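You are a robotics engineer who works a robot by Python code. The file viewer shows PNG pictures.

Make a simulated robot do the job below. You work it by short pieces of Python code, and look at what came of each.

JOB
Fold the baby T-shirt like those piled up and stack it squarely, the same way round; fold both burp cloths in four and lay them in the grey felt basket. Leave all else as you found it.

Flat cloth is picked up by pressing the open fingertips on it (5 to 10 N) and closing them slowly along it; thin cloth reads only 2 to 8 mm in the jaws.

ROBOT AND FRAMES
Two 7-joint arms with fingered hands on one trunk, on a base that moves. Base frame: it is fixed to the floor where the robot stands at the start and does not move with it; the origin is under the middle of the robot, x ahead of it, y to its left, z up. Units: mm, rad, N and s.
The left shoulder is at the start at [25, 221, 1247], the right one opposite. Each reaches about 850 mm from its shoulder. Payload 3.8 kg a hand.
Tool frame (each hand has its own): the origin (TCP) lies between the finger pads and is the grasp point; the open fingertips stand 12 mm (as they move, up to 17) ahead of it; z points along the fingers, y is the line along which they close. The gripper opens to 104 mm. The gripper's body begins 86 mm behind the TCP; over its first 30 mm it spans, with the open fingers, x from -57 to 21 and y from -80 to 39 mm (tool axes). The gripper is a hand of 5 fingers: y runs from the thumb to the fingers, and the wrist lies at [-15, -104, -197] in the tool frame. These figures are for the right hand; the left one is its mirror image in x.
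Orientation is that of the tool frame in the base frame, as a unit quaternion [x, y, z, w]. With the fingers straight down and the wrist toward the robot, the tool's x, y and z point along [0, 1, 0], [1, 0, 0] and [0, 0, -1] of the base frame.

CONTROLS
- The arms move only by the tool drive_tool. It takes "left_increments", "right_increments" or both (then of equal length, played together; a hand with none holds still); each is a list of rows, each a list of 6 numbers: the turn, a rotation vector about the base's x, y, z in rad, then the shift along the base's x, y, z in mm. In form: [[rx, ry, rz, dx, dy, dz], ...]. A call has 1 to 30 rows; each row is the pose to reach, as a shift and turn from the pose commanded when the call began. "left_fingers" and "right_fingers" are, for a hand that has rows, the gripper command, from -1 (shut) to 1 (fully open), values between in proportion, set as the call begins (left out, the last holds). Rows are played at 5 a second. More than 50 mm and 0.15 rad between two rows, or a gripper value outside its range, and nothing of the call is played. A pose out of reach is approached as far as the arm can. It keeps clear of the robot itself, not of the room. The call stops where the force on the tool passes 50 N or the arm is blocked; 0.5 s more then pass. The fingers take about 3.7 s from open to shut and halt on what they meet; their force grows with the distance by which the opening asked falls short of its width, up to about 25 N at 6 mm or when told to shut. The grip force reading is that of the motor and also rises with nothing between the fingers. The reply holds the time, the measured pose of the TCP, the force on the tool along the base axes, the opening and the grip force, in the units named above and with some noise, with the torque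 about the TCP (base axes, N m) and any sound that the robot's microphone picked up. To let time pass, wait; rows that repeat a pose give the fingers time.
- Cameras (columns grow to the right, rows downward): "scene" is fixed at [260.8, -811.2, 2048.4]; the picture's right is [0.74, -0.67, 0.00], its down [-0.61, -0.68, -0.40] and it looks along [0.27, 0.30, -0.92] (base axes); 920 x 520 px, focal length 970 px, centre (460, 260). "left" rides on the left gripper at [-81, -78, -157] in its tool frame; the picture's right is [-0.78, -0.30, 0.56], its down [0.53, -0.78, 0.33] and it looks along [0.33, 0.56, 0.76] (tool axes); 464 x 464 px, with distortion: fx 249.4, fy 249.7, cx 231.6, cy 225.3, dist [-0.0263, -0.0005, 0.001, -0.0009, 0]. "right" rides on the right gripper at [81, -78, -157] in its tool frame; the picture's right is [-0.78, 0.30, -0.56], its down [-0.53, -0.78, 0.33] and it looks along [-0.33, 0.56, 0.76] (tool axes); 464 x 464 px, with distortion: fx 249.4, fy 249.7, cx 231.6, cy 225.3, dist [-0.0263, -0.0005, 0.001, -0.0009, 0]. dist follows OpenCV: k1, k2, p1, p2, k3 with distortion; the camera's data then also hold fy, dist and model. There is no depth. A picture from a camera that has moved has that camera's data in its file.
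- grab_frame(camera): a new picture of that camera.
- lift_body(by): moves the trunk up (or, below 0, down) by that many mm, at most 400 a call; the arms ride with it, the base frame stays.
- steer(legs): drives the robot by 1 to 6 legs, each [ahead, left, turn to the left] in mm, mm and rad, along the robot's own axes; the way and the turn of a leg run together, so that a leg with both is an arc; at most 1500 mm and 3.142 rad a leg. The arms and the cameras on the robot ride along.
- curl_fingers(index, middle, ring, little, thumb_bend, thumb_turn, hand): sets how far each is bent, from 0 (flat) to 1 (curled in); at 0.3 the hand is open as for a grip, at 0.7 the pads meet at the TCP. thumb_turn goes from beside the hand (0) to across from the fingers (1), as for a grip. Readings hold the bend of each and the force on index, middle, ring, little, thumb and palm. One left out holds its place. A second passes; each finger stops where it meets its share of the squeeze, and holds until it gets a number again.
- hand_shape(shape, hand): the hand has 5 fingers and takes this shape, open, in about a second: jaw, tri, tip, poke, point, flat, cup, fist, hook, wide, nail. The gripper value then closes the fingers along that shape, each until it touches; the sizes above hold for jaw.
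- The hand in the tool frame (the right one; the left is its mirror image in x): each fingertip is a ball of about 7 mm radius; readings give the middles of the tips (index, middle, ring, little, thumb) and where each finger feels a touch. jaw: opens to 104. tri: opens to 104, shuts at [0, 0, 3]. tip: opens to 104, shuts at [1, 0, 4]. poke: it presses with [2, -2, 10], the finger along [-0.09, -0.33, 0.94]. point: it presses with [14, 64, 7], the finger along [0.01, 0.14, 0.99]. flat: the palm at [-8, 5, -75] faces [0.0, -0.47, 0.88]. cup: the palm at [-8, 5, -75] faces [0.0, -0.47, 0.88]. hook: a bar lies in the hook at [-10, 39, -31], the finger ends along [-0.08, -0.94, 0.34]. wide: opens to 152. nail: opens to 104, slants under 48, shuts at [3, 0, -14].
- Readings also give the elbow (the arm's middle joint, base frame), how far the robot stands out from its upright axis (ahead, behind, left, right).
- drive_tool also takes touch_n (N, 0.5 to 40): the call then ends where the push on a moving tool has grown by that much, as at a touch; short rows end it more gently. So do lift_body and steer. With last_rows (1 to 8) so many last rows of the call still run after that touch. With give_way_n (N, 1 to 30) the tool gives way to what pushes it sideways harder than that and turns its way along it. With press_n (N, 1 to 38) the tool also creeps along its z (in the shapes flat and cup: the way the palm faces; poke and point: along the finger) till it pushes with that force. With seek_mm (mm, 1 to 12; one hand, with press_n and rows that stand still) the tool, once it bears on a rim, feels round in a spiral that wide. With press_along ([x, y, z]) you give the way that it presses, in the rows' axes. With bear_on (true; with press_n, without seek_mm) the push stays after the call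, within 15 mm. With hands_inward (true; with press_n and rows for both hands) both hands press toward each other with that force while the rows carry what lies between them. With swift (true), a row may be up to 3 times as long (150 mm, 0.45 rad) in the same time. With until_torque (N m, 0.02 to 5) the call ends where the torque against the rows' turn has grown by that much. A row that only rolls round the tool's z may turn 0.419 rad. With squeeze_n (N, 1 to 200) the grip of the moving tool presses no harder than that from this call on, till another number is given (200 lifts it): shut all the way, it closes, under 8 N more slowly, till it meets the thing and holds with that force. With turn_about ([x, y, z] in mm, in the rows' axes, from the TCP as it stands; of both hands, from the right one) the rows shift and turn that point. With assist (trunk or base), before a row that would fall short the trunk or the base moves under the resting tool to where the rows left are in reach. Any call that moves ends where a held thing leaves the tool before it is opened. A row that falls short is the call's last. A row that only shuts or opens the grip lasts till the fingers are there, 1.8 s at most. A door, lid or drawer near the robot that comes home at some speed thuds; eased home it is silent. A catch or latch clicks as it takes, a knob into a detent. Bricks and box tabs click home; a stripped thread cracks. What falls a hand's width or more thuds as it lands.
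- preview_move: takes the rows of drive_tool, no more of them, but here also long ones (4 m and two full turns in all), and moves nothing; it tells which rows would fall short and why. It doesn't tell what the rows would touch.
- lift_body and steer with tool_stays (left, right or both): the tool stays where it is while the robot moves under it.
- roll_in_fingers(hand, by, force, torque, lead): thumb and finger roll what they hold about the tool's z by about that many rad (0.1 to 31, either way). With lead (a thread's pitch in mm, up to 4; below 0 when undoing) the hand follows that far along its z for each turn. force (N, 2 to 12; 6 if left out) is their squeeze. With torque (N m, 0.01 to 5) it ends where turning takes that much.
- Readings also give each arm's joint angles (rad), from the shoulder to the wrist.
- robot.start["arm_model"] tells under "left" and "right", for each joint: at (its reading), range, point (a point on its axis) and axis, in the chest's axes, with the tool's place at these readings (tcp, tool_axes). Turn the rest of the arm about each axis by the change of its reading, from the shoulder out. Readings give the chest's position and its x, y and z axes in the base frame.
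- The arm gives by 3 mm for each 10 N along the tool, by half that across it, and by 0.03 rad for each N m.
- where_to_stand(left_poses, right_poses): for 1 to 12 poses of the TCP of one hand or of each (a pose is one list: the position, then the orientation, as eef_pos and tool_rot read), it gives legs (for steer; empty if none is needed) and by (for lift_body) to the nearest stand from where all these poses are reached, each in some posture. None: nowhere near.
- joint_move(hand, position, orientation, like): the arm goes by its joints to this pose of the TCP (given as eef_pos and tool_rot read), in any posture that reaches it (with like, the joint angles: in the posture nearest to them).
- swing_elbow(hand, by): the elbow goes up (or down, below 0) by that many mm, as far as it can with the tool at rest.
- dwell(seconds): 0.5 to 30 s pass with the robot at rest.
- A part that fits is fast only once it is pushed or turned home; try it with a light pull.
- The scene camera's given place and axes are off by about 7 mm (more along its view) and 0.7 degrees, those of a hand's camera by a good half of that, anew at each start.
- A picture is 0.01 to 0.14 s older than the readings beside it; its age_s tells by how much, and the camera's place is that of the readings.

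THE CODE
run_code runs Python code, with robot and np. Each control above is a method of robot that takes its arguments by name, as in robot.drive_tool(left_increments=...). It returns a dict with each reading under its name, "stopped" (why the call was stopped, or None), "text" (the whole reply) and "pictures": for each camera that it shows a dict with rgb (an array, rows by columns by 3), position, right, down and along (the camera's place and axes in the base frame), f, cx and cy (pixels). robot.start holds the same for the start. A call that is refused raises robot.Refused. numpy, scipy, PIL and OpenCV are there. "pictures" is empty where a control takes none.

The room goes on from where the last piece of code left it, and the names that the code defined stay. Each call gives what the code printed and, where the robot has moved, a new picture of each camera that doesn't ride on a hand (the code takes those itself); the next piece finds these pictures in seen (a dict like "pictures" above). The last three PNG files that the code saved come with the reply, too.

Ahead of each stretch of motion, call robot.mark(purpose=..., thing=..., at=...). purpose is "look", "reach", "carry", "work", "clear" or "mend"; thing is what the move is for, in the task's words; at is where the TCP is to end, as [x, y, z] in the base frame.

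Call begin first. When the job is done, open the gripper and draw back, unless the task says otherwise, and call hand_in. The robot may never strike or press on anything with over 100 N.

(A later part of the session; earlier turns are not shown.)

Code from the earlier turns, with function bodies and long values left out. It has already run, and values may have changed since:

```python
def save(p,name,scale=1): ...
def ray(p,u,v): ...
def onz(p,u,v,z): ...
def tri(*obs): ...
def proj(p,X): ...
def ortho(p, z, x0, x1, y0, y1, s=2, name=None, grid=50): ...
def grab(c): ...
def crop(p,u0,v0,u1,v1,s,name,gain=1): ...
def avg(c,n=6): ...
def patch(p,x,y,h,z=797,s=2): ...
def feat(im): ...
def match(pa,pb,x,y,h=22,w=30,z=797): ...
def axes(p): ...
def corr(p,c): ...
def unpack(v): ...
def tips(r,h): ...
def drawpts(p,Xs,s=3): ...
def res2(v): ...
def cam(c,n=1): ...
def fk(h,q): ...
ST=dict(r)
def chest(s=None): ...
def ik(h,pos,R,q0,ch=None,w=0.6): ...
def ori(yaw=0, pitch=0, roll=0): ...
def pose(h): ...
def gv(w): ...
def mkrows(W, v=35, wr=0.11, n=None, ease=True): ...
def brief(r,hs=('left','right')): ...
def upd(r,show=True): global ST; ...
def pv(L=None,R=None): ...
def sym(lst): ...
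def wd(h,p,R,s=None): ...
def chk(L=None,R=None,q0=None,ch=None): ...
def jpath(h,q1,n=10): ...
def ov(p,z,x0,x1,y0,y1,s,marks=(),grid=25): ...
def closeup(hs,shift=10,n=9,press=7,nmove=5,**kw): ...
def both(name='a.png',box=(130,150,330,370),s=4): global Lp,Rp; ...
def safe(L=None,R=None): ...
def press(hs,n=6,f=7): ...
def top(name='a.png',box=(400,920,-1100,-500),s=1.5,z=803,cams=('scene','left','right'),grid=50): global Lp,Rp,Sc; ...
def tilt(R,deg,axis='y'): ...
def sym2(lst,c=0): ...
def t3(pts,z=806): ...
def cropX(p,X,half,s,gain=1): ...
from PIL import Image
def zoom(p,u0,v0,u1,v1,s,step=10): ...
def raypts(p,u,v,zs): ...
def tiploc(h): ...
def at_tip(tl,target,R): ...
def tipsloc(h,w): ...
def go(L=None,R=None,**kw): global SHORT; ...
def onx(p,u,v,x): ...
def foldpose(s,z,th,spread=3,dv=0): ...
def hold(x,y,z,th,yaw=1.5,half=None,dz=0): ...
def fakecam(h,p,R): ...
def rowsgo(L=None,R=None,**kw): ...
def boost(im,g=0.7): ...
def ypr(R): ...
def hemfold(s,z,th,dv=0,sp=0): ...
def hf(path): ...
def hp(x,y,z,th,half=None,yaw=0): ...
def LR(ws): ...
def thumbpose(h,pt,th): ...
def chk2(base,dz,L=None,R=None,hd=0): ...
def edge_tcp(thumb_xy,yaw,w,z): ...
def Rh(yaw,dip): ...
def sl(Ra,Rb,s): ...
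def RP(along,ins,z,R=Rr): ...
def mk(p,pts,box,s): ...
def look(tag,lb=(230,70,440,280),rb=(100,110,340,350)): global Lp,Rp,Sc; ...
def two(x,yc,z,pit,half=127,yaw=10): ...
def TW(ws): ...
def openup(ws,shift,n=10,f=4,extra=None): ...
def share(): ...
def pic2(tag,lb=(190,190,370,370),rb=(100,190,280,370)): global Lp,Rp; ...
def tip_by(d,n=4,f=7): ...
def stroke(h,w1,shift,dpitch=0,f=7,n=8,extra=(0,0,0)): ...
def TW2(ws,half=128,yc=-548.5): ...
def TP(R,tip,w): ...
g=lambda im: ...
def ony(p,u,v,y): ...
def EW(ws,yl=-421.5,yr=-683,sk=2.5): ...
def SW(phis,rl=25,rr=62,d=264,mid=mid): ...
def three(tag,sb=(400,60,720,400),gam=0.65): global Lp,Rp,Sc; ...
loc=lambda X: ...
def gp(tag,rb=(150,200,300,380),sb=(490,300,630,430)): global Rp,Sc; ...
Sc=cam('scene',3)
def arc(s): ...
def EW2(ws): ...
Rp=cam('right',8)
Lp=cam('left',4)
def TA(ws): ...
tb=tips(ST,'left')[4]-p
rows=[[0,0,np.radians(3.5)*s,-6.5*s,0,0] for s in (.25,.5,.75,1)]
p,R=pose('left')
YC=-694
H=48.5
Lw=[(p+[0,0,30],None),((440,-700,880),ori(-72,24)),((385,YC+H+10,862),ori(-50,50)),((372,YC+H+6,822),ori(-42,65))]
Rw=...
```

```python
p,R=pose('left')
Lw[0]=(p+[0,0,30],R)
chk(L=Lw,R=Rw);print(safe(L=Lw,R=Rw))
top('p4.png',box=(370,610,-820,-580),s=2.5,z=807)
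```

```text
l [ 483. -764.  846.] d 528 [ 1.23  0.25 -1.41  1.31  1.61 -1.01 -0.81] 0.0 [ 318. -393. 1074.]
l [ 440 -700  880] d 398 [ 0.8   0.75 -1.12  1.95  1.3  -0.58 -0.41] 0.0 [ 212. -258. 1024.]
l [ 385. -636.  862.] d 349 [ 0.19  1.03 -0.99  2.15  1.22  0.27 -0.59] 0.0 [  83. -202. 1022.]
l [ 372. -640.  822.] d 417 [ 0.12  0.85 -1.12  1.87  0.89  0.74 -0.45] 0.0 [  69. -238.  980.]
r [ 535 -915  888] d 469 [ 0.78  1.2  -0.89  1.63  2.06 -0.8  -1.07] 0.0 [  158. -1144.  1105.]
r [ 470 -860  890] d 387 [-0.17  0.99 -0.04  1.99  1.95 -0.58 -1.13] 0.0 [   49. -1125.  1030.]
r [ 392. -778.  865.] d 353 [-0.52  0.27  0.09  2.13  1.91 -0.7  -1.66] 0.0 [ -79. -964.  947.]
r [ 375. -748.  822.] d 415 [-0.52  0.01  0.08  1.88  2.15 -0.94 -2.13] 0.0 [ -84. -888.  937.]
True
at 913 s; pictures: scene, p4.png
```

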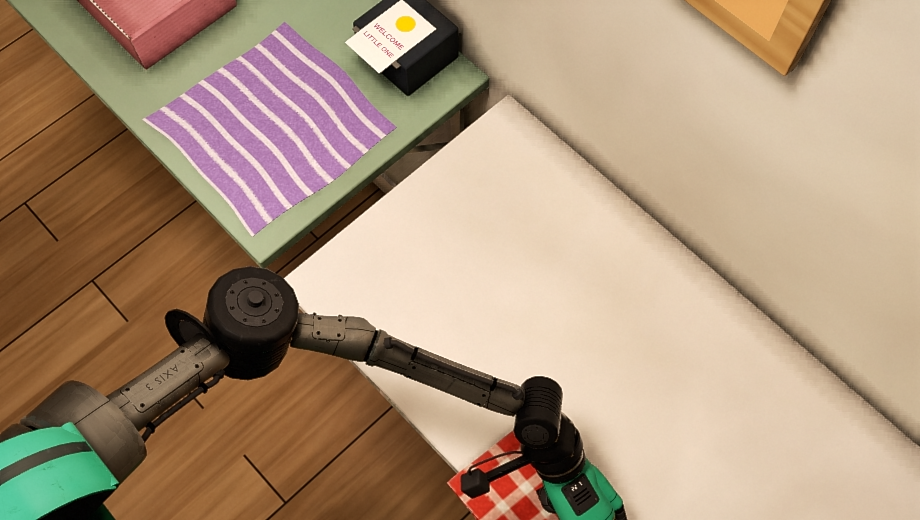

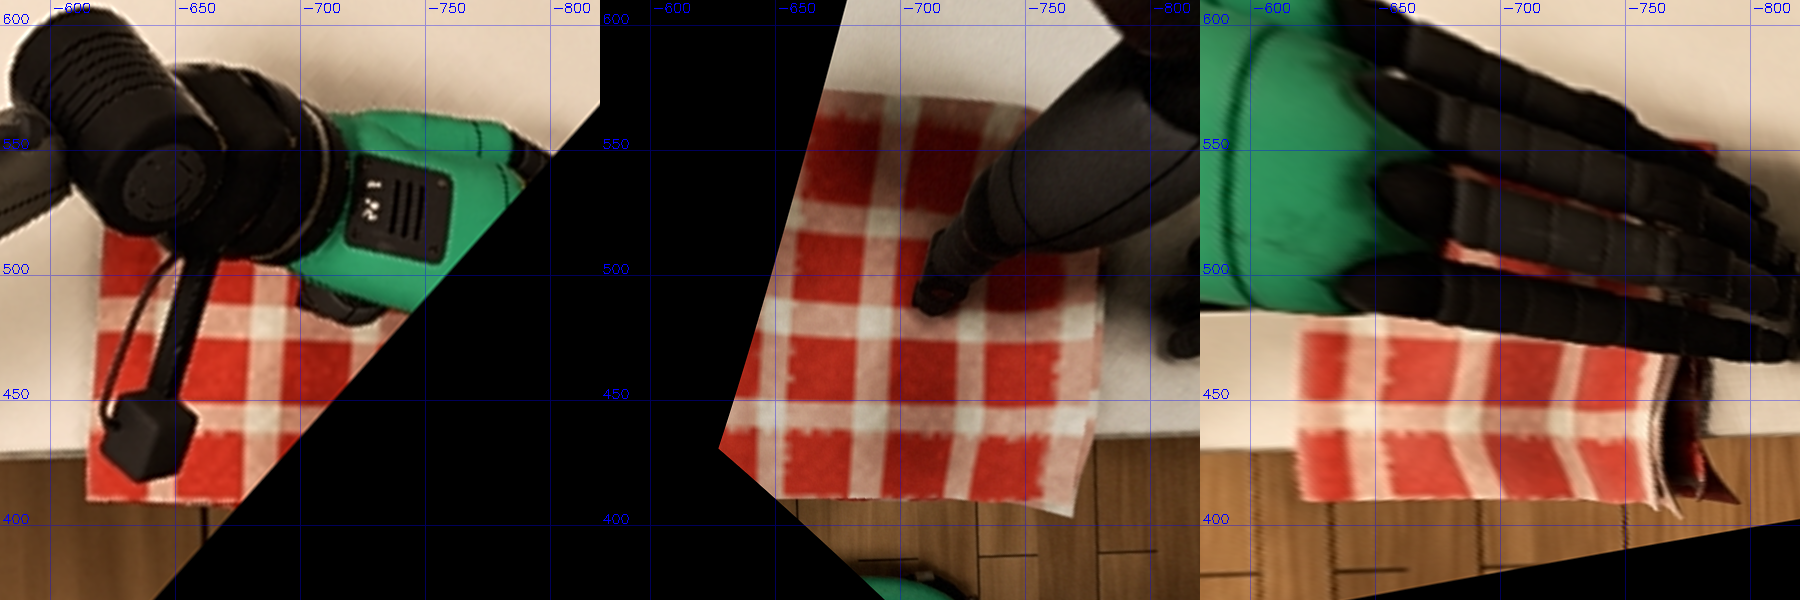

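```python
robot.mark(purpose='reach',thing='red burp cloth',at=[374,YC,818])
go(L=[(p+[-2,1,24],None)],n=2)
Lw2=[((445,-705,878),ori(-74,22)),((385,YC+H+10,862),ori(-50,50)),((372,YC+H+4,816),ori(-42,65))]
Rw2=[((480,-870,890),ori(53,32)),((392,YC-H-35,865),ori(45,53)),((375,YC-H-4,816),ori(42,65))]
ok=safe(L=Lw2,R=Rw2);print(ok)
if ok:
    go(L=Lw2,R=Rw2,v=28,lw=52,rw=52)
    pic2('p5',lb=(170,130,410,370),rb=(54,130,294,370))
    top('p6.png',box=(370,610,-820,-580),s=2.5,z=807,cams=('scene',))
    print(tips(ST,'left').round(1),tips(ST,'right').round(1))
```

```text
t 913.8 stopped: None
  left [480.1, -762.3, 837.7] ypr [-97.   1.  -0.] F [-0.4, 0.6, -0.2] w 86.6 g 0.0 ff [0.0, 0.0, 0.1, 0.0, 0.0, 0.0] q [1.37, 0.26, -1.64, 1.32, 1.82, -0.86, -0.84] el [330.0, -389.1, 1107.0]
  right [549.0, -928.7, 885.3] ypr [62. 12.  0.] F [0.2, -0.2, 0.3] w 29.9 g 0.0 ff [0.1, 0.1, 0.0, 0.1, 0.1, 0.0] q [1.21, 1.2, -1.38, 1.52, 2.2, -0.8, -1.14] el [185.0, -1141.0, 1139.2]
   left joints allow a turn about the tool's z of: [1.047, -0.349]
True
t 918.5 stopped: None
  left [372.1, -641.3, 816.8] ypr [-42.  65.   0.] F [0.9, 1.2, -1.4] w 51.7 g 0.1 ff [0.0, 0.1, 0.1, 0.1, 0.1, 0.0] q [-0.26, 0.6, -0.63, 1.86, 0.21, 0.56, 0.02] el [-12.1, -291.0, 947.9]
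  right [375.5, -747.8, 816.2] ypr [42. 65. -0.] F [0.1, -1.3, 1.9] w 51.0 g 0.1 ff [0.0, 0.0, 0.2, 0.1, 0.1, 0.1] q [-0.51, 0.22, -0.07, 1.86, 2.44, -0.8, -2.33] el [-78.1, -947.0, 940.9]
   left joints allow a turn about the tool's z of: [4.189, -0.873] | right joints allow a turn about the tool's z of: [1.222, -5.061]
[[ 381.4 -658.1  844.8]
 [ 393.1 -645.4  845.9]
 [ 401.6 -629.5  847.2]
 [ 402.5 -613.6  853.4]
 [ 364.3 -633.3  785.2]] [[ 384.9 -731.3  844.8]
 [ 396.1 -744.9  843.7]
 [ 404.1 -758.7  846.6]
 [ 407.1 -775.6  854. ]
 [ 366.4 -755.7  783.6]]
at 919 s; pictures: scene, p5.png, p6.png
```

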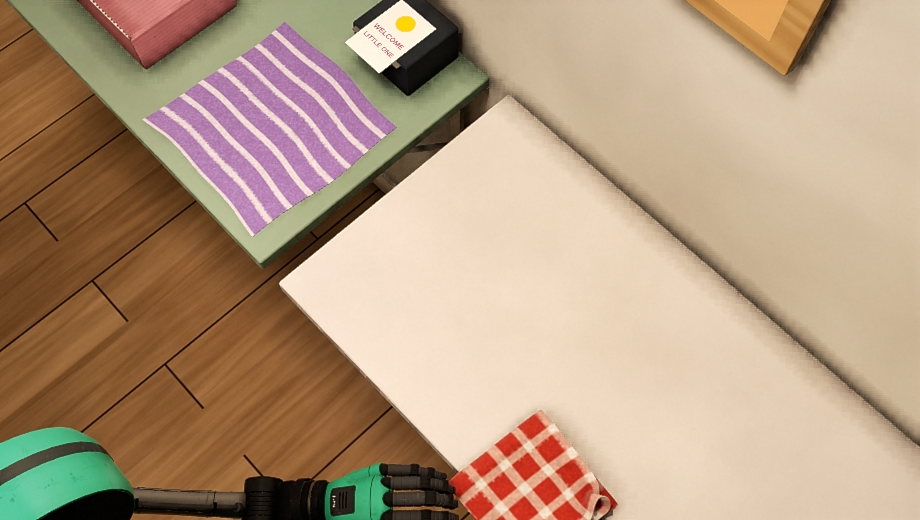

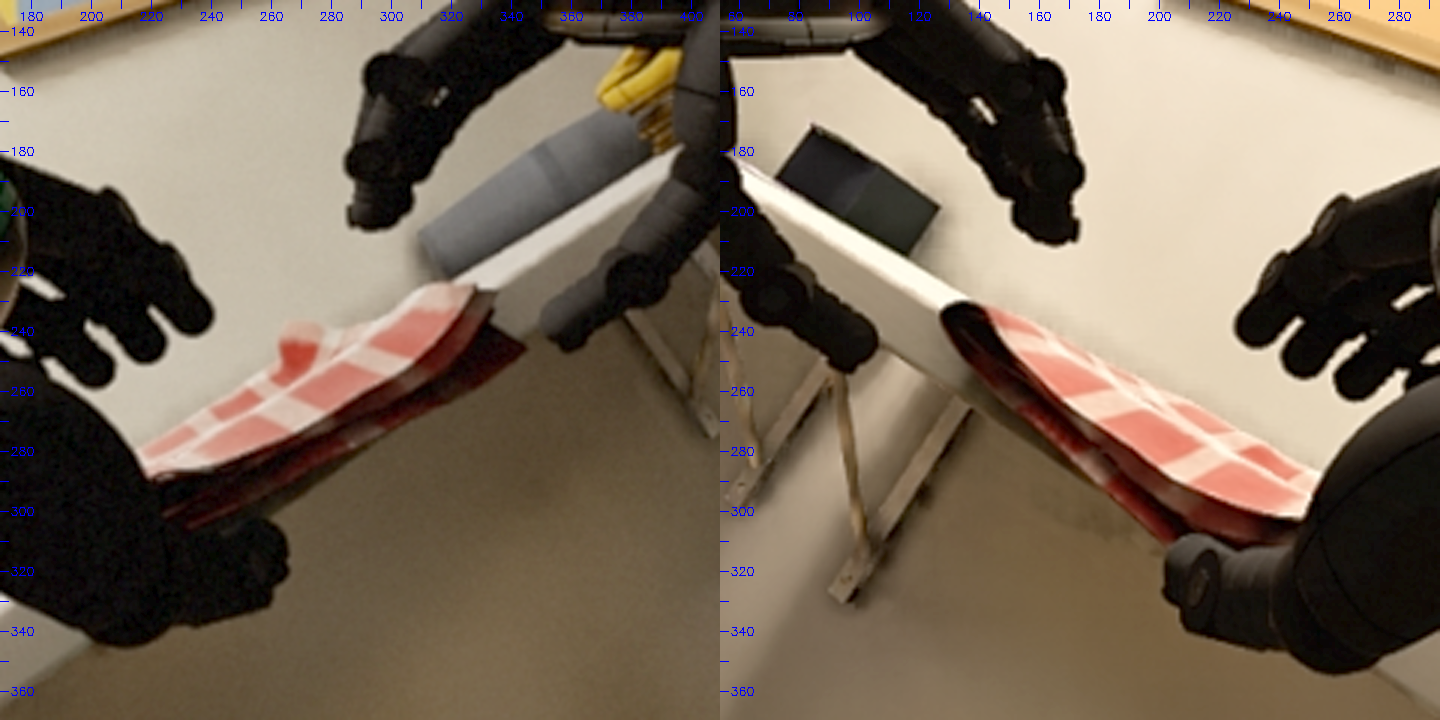

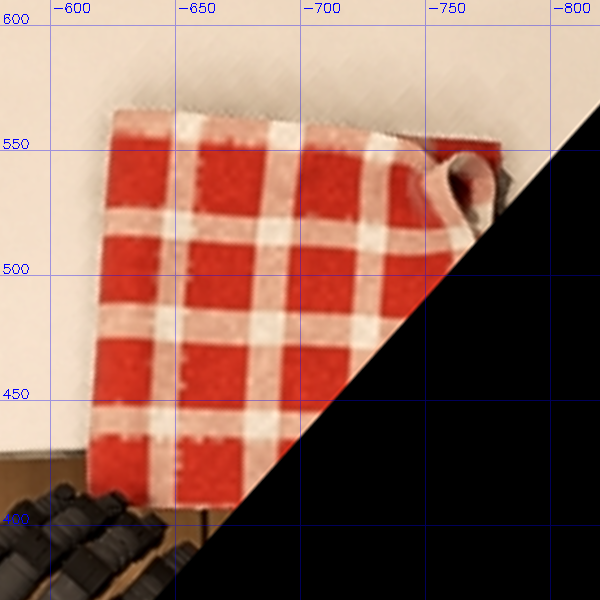

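```python
robot.mark(purpose='reach',thing='red burp cloth',at=[425,YC,817])
W=dict(L=[((395,-643.5,811),None),((421,-645,812),None)],R=[((399,-744.5,811),None),((425,-742,812),None)])
if safe(**W):
    go(**W,v=14)
    pic2('p7',lb=(170,170,370,370),rb=(94,170,294,370))
    print(tips(ST,'left').round(1),tips(ST,'right').round(1))
```

```text
t 919.9 stopped: None
  left [421.4, -644.6, 811.2] ypr [-42.  65.   0.] F [0.8, 1.2, -1.2] w 51.7 g 0.1 ff [0.0, 0.0, 0.0, 0.0, 0.0, 0.1] q [-0.1, 0.56, -0.66, 1.74, 0.21, 0.54, 0.1] el [25.9, -302.0, 935.0]
  right [424.4, -742.3, 811.8] ypr [42. 65. -0.] F [0.1, -1.5, 1.6] w 51.0 g 0.0 ff [0.0, 0.0, 0.0, 0.0, 0.1, 0.0] q [-0.35, 0.21, -0.09, 1.74, 2.4, -0.77, -2.27] el [-34.8, -942.0, 921.0]
   left joints allow a turn about the tool's z of: [4.189, -0.873] | right joints allow a turn about the tool's z of: [1.222, -5.236]
[[ 430.6 -661.4  839.2]
 [ 442.4 -648.7  840.3]
 [ 450.9 -632.8  841.6]
 [ 451.9 -616.9  847.7]
 [ 413.6 -636.6  779.6]] [[ 433.8 -725.9  840.4]
 [ 445.  -739.4  839.3]
 [ 453.1 -753.2  842.1]
 [ 456.1 -770.1  849.5]
 [ 415.2 -750.1  779.2]]
at 920 s; pictures: scene, p7.png
```

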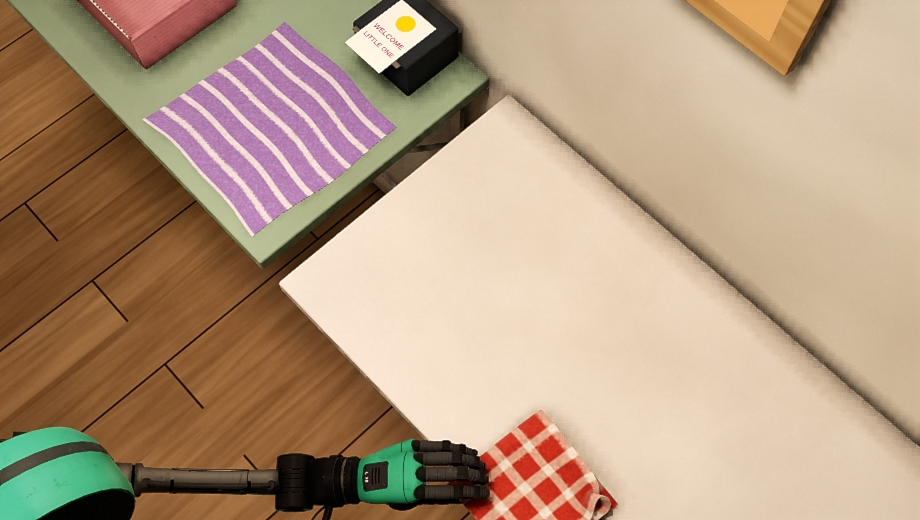

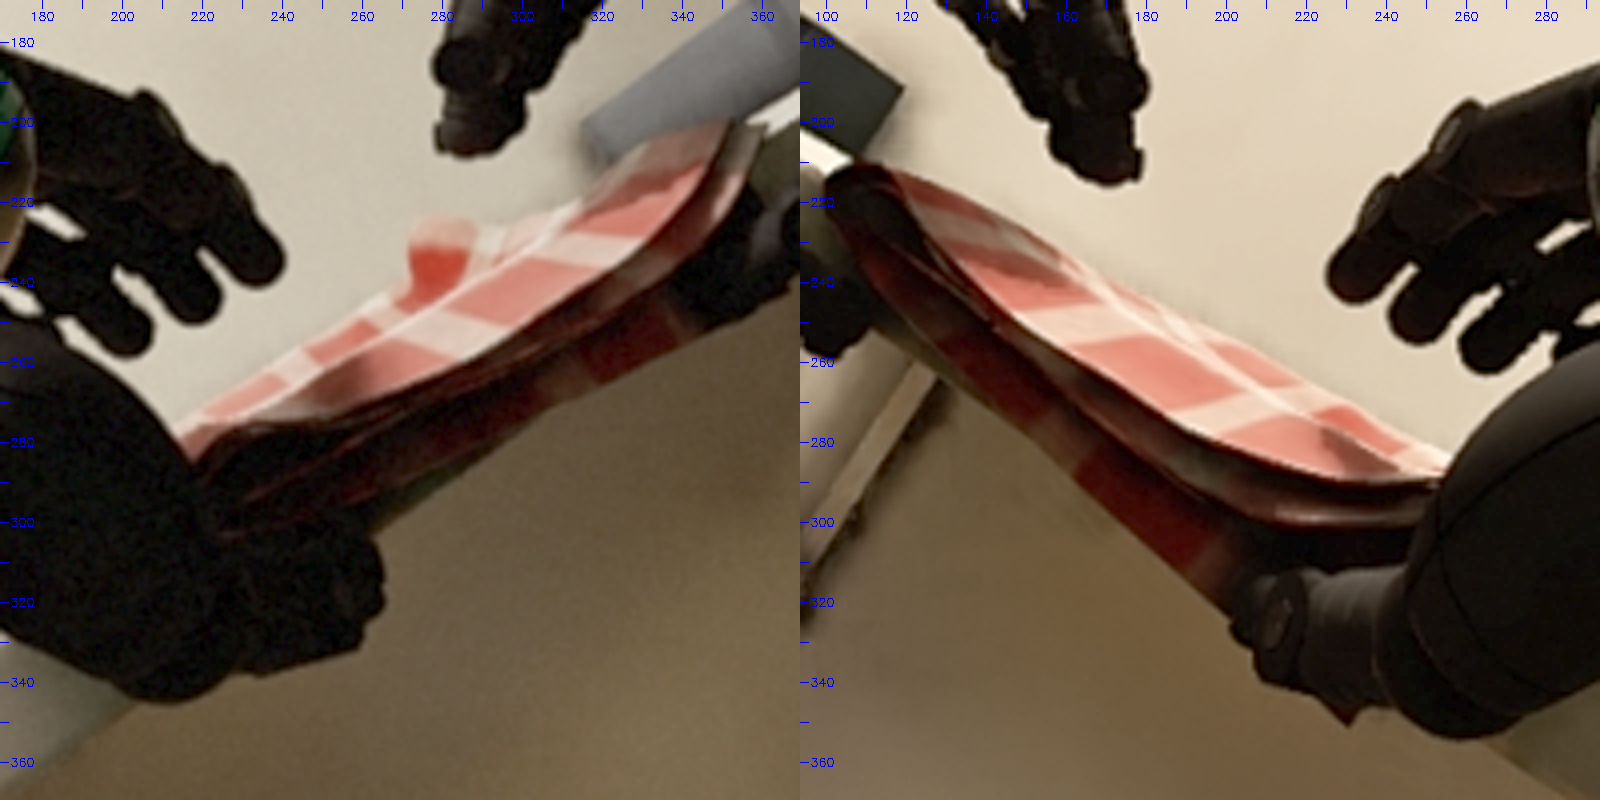

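```python
Lp=cam('left',6);Rp=cam('right',6)
a=mk(Lp,[tips(ST,'left')[4],tips(ST,'right')[4]],(200,190,400,350),5);b=mk(Rp,[tips(ST,'left')[4],tips(ST,'right')[4]],(70,200,270,360),5)
Image.fromarray(np.clip(255*(np.hstack([a,b])/170.)**0.5,0,255).astype(np.uint8)).save('p8.png')
def onx(p,u,v,x):
    o,d=ray(p,u,v);return (o+d*(x-o[0])/d[0]).round(1)
for x in (412,420,428): print(x,onx(Rp,231,351,x),onx(Rp,197,320,x),onx(Rp,160,287,x),onx(Lp,345,253,x),onx(Lp,315,268,x),onx(Lp,265,297,x))
```

```text
412 [ 412. -773.  771.] [ 412.  -743.   774.5] [ 412.  -705.5  778.5] [ 412.  -729.9  777.9] [ 412.  -697.5  781.9] [ 412.  -649.3  785.3]
420 [ 420.  -771.8  769.2] [ 420.  -740.4  772.9] [ 420.  -701.1  777. ] [ 420.  -736.6  776.5] [ 420.  -702.6  780.7] [ 420.  -652.2  784.1]
428 [ 428.  -770.6  767.4] [ 428.  -737.8  771.3] [ 428.  -696.7  775.6] [ 428.  -743.2  775. ] [ 428.  -707.7  779.4] [ 428.  -655.1  783. ]
at 920 s; pictures: p8.png
```

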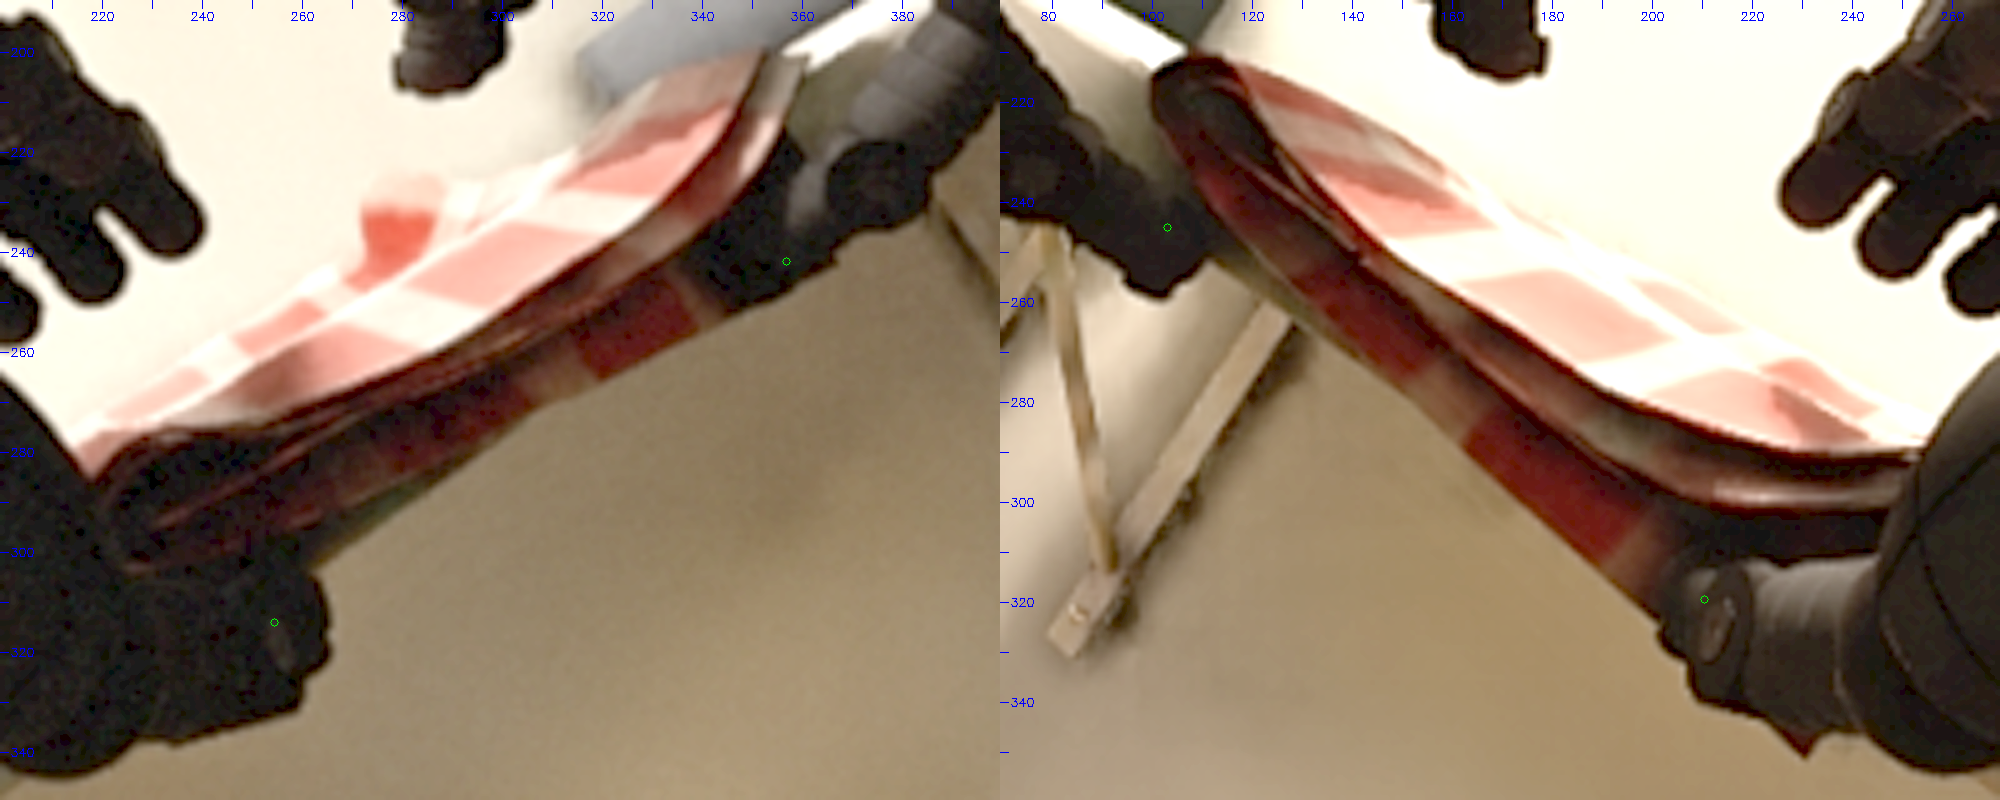

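```python
robot.mark(purpose='mend',thing='red burp cloth',at=[431,YC,797])
W=dict(L=[((404,-645,806),None),((406,-645,797),None),((429,-647,797),None)],R=[((404,-742,806),None),((407,-742,796),None),((433,-740,795),None)])
if safe(**W):
    go(**W,v=8,lw=64,rw=64)
    Lp=cam('left',4);Rp=cam('right',4);T=[tips(ST,'left')[4],tips(ST,'right')[4]]
    a=mk(Lp,T,(200,180,400,360),5);b=mk(Rp,T,(70,180,270,360),5)
    Image.fromarray(np.clip(255*(np.hstack([a,b])/170.)**0.5,0,255).astype(np.uint8)).save('p9.png')
    print(tips(ST,'left').round(1),tips(ST,'right').round(1))
```

```text
t 922.3 stopped: None
  left [428.6, -647.0, 798.0] ypr [-42.  65.   0.] F [0.6, 1.1, -1.4] w 64.2 g 0.1 ff [0.1, 0.1, 0.1, 0.0, 0.0, 0.0] q [-0.06, 0.53, -0.68, 1.66, 0.2, 0.57, 0.11] el [34.9, -309.1, 929.8]
  right [433.4, -740.4, 794.5] ypr [42. 65. -0.] F [0.0, -1.8, 2.2] w 62.9 g 0.1 ff [0.0, 0.0, 0.0, 0.1, 0.1, 0.0] q [-0.3, 0.19, -0.1, 1.66, 2.41, -0.8, -2.3] el [-22.0, -935.9, 915.9]
   left joints allow a turn about the tool's z of: [4.189, -1.047] | right joints allow a turn about the tool's z of: [1.047, -5.236]
[[ 439.2 -664.9  831.4]
 [ 451.5 -652.   832. ]
 [ 459.5 -636.5  833.6]
 [ 461.7 -620.4  840.9]
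 [ 418.5 -637.3  760. ]] [[ 444.4 -722.   827.6]
 [ 456.  -734.7  827.9]
 [ 464.2 -750.4  829.4]
 [ 466.4 -767.4  837.6]
 [ 422.6 -749.6  757.3]]
at 922 s; pictures: scene, p9.png
```

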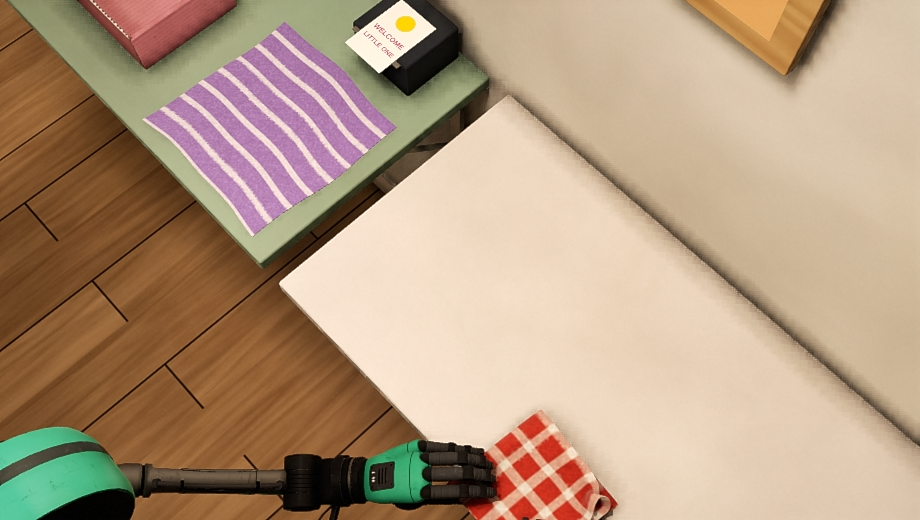

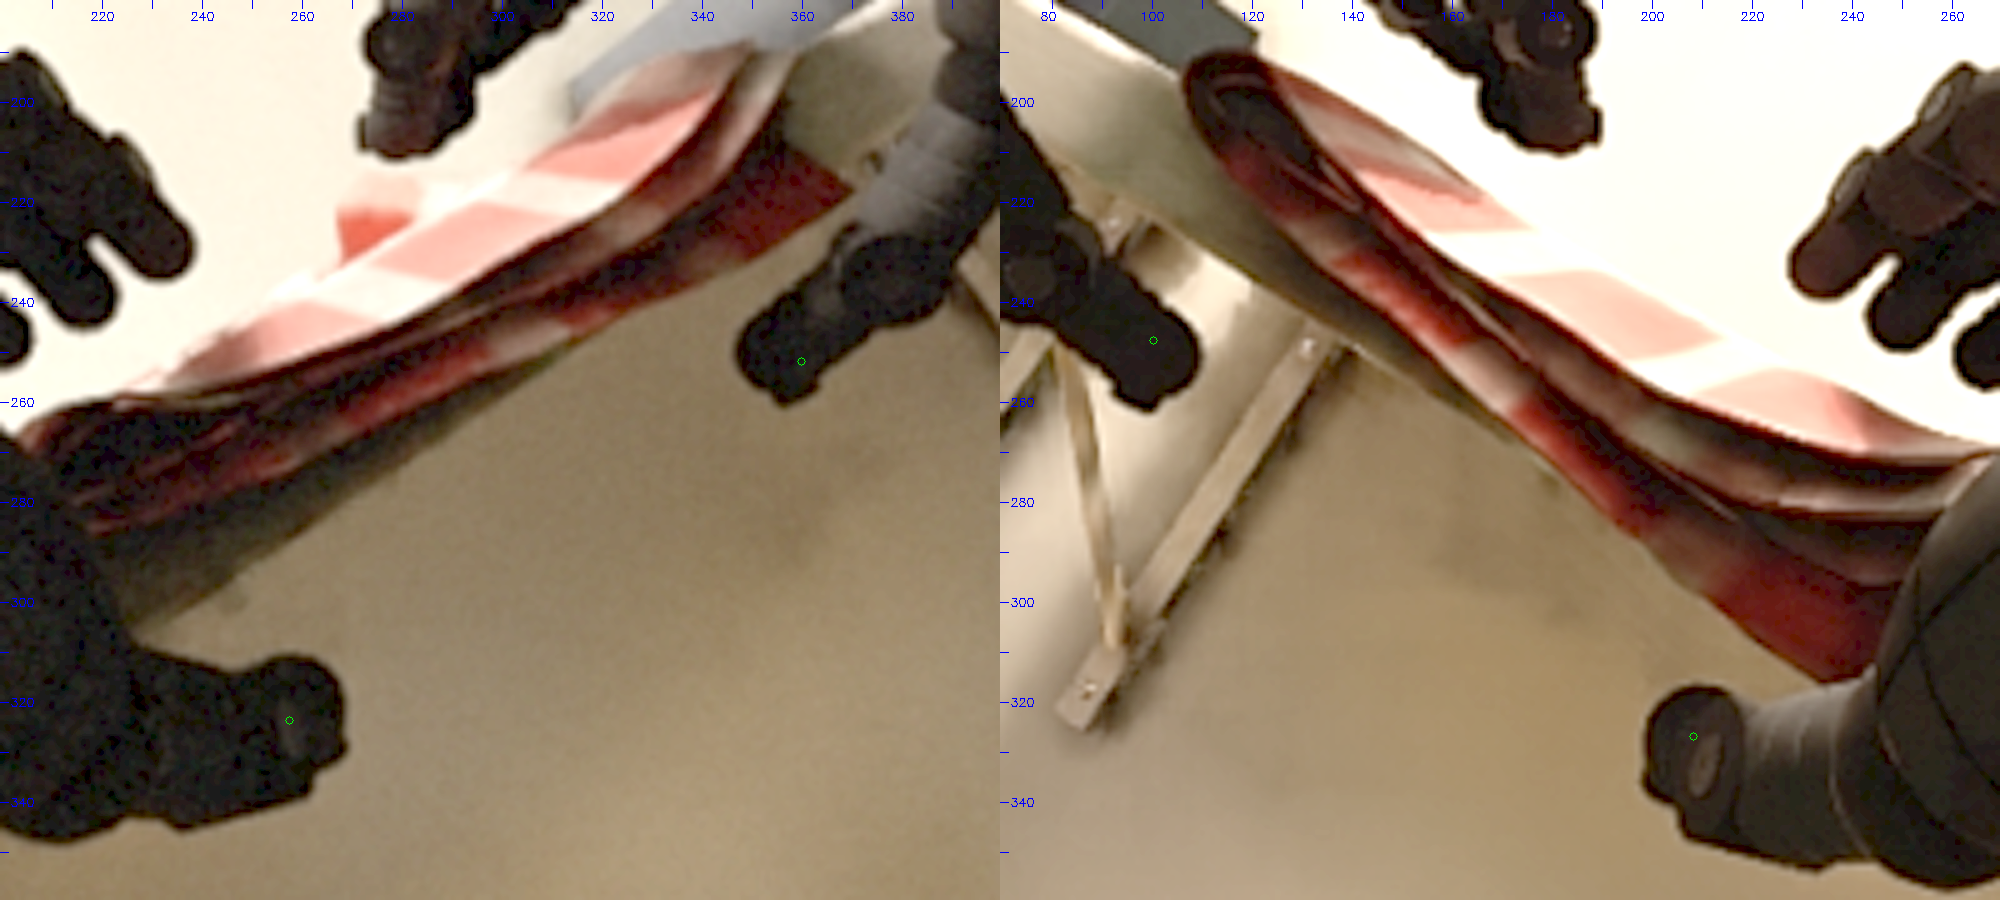

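```python
print('A',tri((Lp,343,232.5),(Rp,204,293.5)));print('B',tri((Lp,306,250),(Rp,167,261)));print('C',tri((Lp,262,272),(Rp,132,232)))
print('Rthumb',tri((Lp,356,251),(Rp,208.5,326.5)),'Lthumb',tri((Lp,258,321),(Rp,101,251)))
print('face',onz(Lp,270,279,776).round(1),onz(Rp,140,249,776).round(1),onz(Lp,365,188,801).round(1),onz(Rp,95,189,801).round(1))
```

```text
A (array([ 413.5, -738.4,  777.3]), [2.3, 2.3])
B (array([ 415.4, -700. ,  781.9]), [2.0, 2.0])
C (array([ 415.2, -658.6,  786.1]), [1.7, 1.7])
Rthumb (array([ 425.2, -749.1,  758.2]), [1.0, 1.0]) Lthumb (array([ 419.9, -639.1,  759.4]), [1.5, 1.5])
face [ 464.7 -682.   776. ] [ 422.9 -668.3  776. ] [ 389.8 -760.8  801. ] [ 447.  -557.5  801. ]
at 922 s; pictures: none, as the robot has not moved
```

```python
robot.mark(purpose='reach',thing='red burp cloth',at=[425,YC,817])
pl,_=pose('left');pr,_=pose('right')
def rws(p,tx,ty,tz):
    out=[]
    for i in range(1,14):
        f=min(1,i/11.);out.append([0,0,0,round((tx-3-p[0])*f+3*np.clip((i-9)/3,0,1),2),round((ty-p[1])*f,2),round((tz-p[2])*min(1,f*1.25),2)])
    return out
upd(robot.drive_tool(left_increments=rws(pl,423,-645,818),right_increments=rws(pr,427,-742,816.5),left_fingers=-1,right_fingers=-1))
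for h in ('left','right'): print(tiploc(h).round(1))
Lp=cam('left',4);Rp=cam('right',4)
a=zoom(Lp,200,170,400,350,5);b=zoom(Rp,70,170,270,350,5)
Image.fromarray(np.clip(255*(np.hstack([a,b])/200.)**0.55,0,255).astype(np.uint8)).save('q0.png')
```

```text
t 925.4 stopped: None
  left [422.2, -645.3, 817.9] ypr [-43.  65.   0.] F [0.9, 0.6, -0.4] w 0.0 g 25.0 ff [0.0, 0.1, 0.1, 0.0, 0.0, 0.1] q [-0.1, 0.56, -0.66, 1.75, 0.21, 0.52, 0.1] el [26.2, -301.1, 936.2]
  right [427.1, -741.1, 816.9] ypr [42. 65. -0.] F [0.0, -1.8, 2.7] w 0.0 g 24.6 ff [0.0, 0.1, 0.0, 0.0, 0.0, 0.0] q [-0.34, 0.23, -0.11, 1.76, 2.42, -0.74, -2.27] el [-32.9, -946.0, 922.0]
   left joints allow a turn about the tool's z of: [4.189, -0.873] | right joints allow a turn about the tool's z of: [1.222, -5.236]
[[ -7.1   3.8   3.9]
 [ 11.6   3.8   3.7]
 [ 27.5   1.4   0.6]
 [ 42.   41.6 -12.2]
 [ -0.9 -12.2   3.7]]
[[  7.    1.7   4.4]
 [ -7.7   3.2   5.7]
 [-27.9   1.6   1.6]
 [-42.3   2.4 -12.8]
 [  1.7 -12.8   4.6]]
at 926 s; pictures: scene, q0.png
```

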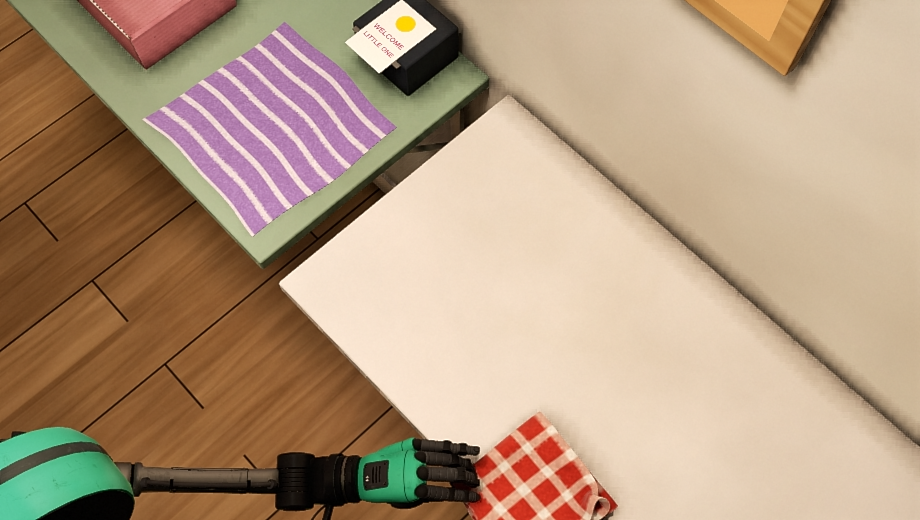

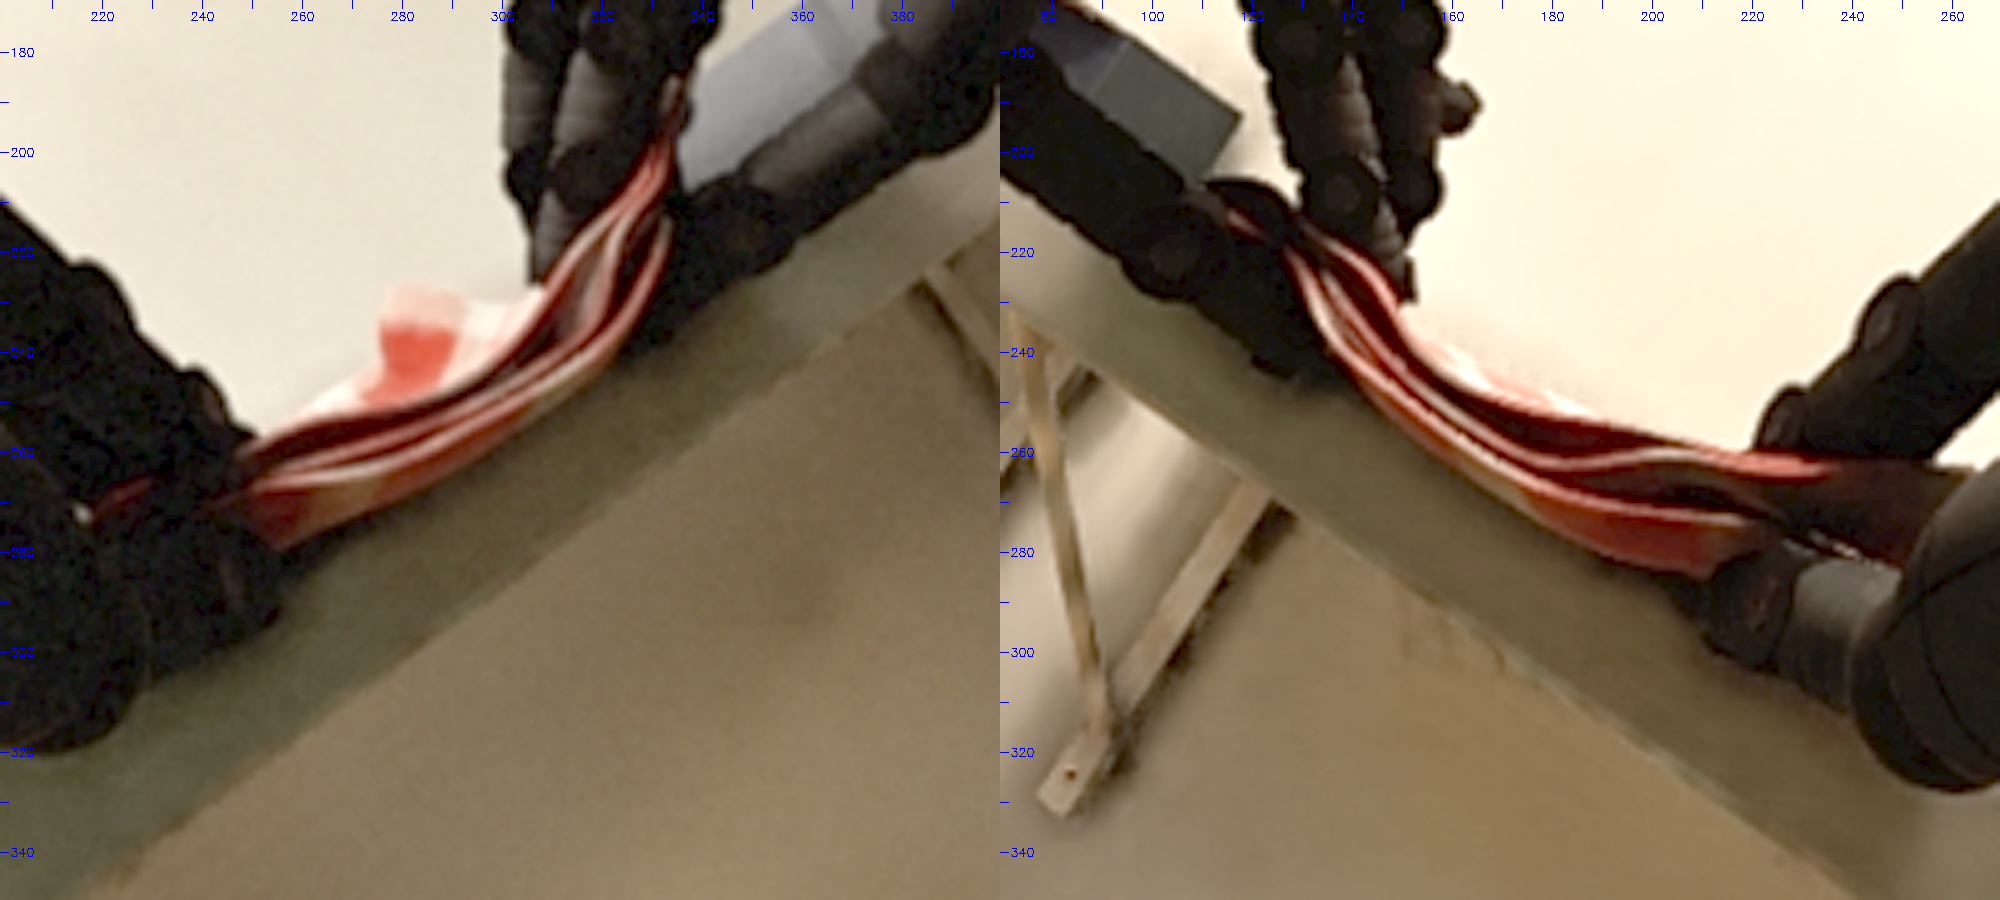

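```python
pL0,RL0=pose('left');pR0,RR0=pose('right');HALF=(pL0[1]-pR0[1])/2;YC=(pL0[1]+pR0[1])/2;print(HALF,YC)
RL0=ori(-42,65);RR0=ori(42,65)
W=LR([(426,YC,838,5,HALF,2),(447,YC,885,19,HALF,1.5),(492,YC,930,36,HALF,1),(535,YC,990,44),(552,YC,1068,45)])
chk(**W);ok=safe(**W);print(ok)
if ok:
    robot.mark(purpose='carry',thing='red burp cloth',at=[552,round(YC),1068])
    go(**W,v=20)
    three('q1',sb=(450,250,750,520))
```

```text
47.900000000000034 -693.2
l [ 424. -645.  838.] d 413 [-0.14  0.57 -0.62  1.89  0.32  0.36  0.04] 0.0 [  16. -297.  940.]
l [ 446. -645.  885.] d 361 [-0.1   0.59 -0.53  2.1   0.42 -0.07  0.18] 0.0 [  29. -290.  942.]
l [ 491. -645.  930.] d 355 [ 0.19  0.59 -0.51  2.12  0.61 -0.54  0.4 ] 0.0 [ 102. -288.  946.]
l [ 535. -645.  990.] d 379 [ 0.51  0.58 -0.54  2.03  0.81 -0.79  0.49] 0.0 [ 177. -290.  973.]
l [ 552. -645. 1068.] d 384 [ 0.76  0.61 -0.58  2.01  0.91 -0.93  0.61] 0.0 [ 226. -284. 1013.]
r [ 428. -741.  838.] d 415 [-0.36  0.13 -0.    1.87  2.07 -0.76 -1.9 ] 0.0 [ -42. -921.  921.]
r [ 448. -741.  885.] d 362 [-0.3   0.37 -0.09  2.09  1.65 -0.48 -1.12] 0.0 [ -18. -986.  930.]
r [ 493. -741.  930.] d 355 [-0.02  0.42 -0.11  2.13  1.05 -0.74 -0.19] 0.0 [  60. -997.  924.]
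r [ 535. -741.  990.] d 372 [ 0.31  0.53 -0.21  2.06  1.   -0.92  0.19] 0.0 [  143. -1023.   950.]
r [ 552. -741. 1068.] d 376 [ 0.58  0.65 -0.3   2.04  1.07 -1.    0.4 ] 0.0 [  197. -1049.   995.]
True
t 929.9 stopped: None
  left [552.5, -645.4, 1067.7] ypr [-18.  25. -31.] F [0.2, -0.9, -0.9] w 0.0 g 24.8 ff [0.1, 0.0, 0.0, 0.0, 0.0, 0.0] q [0.68, 0.5, -0.47, 2.02, 0.86, -1.01, 0.53] el [219.9, -310.0, 988.9]
  right [552.1, -741.0, 1067.6] ypr [18. 25. 31.] F [0.3, 0.6, -0.1] w 0.0 g 25.3 ff [0.0, 0.1, 0.1, 0.0, 0.0, 0.0] q [2.4, 0.96, -2.49, 2.04, 2.88, 0.07, -0.51] el [212.9, -1110.1, 1297.0]
   left joints allow a turn about the tool's z of: [3.316, -2.443] | right joints allow a turn about the tool's z of: [0.0, -3.316]
at 930 s; pictures: scene, q1_h.png, q1_s.png
```

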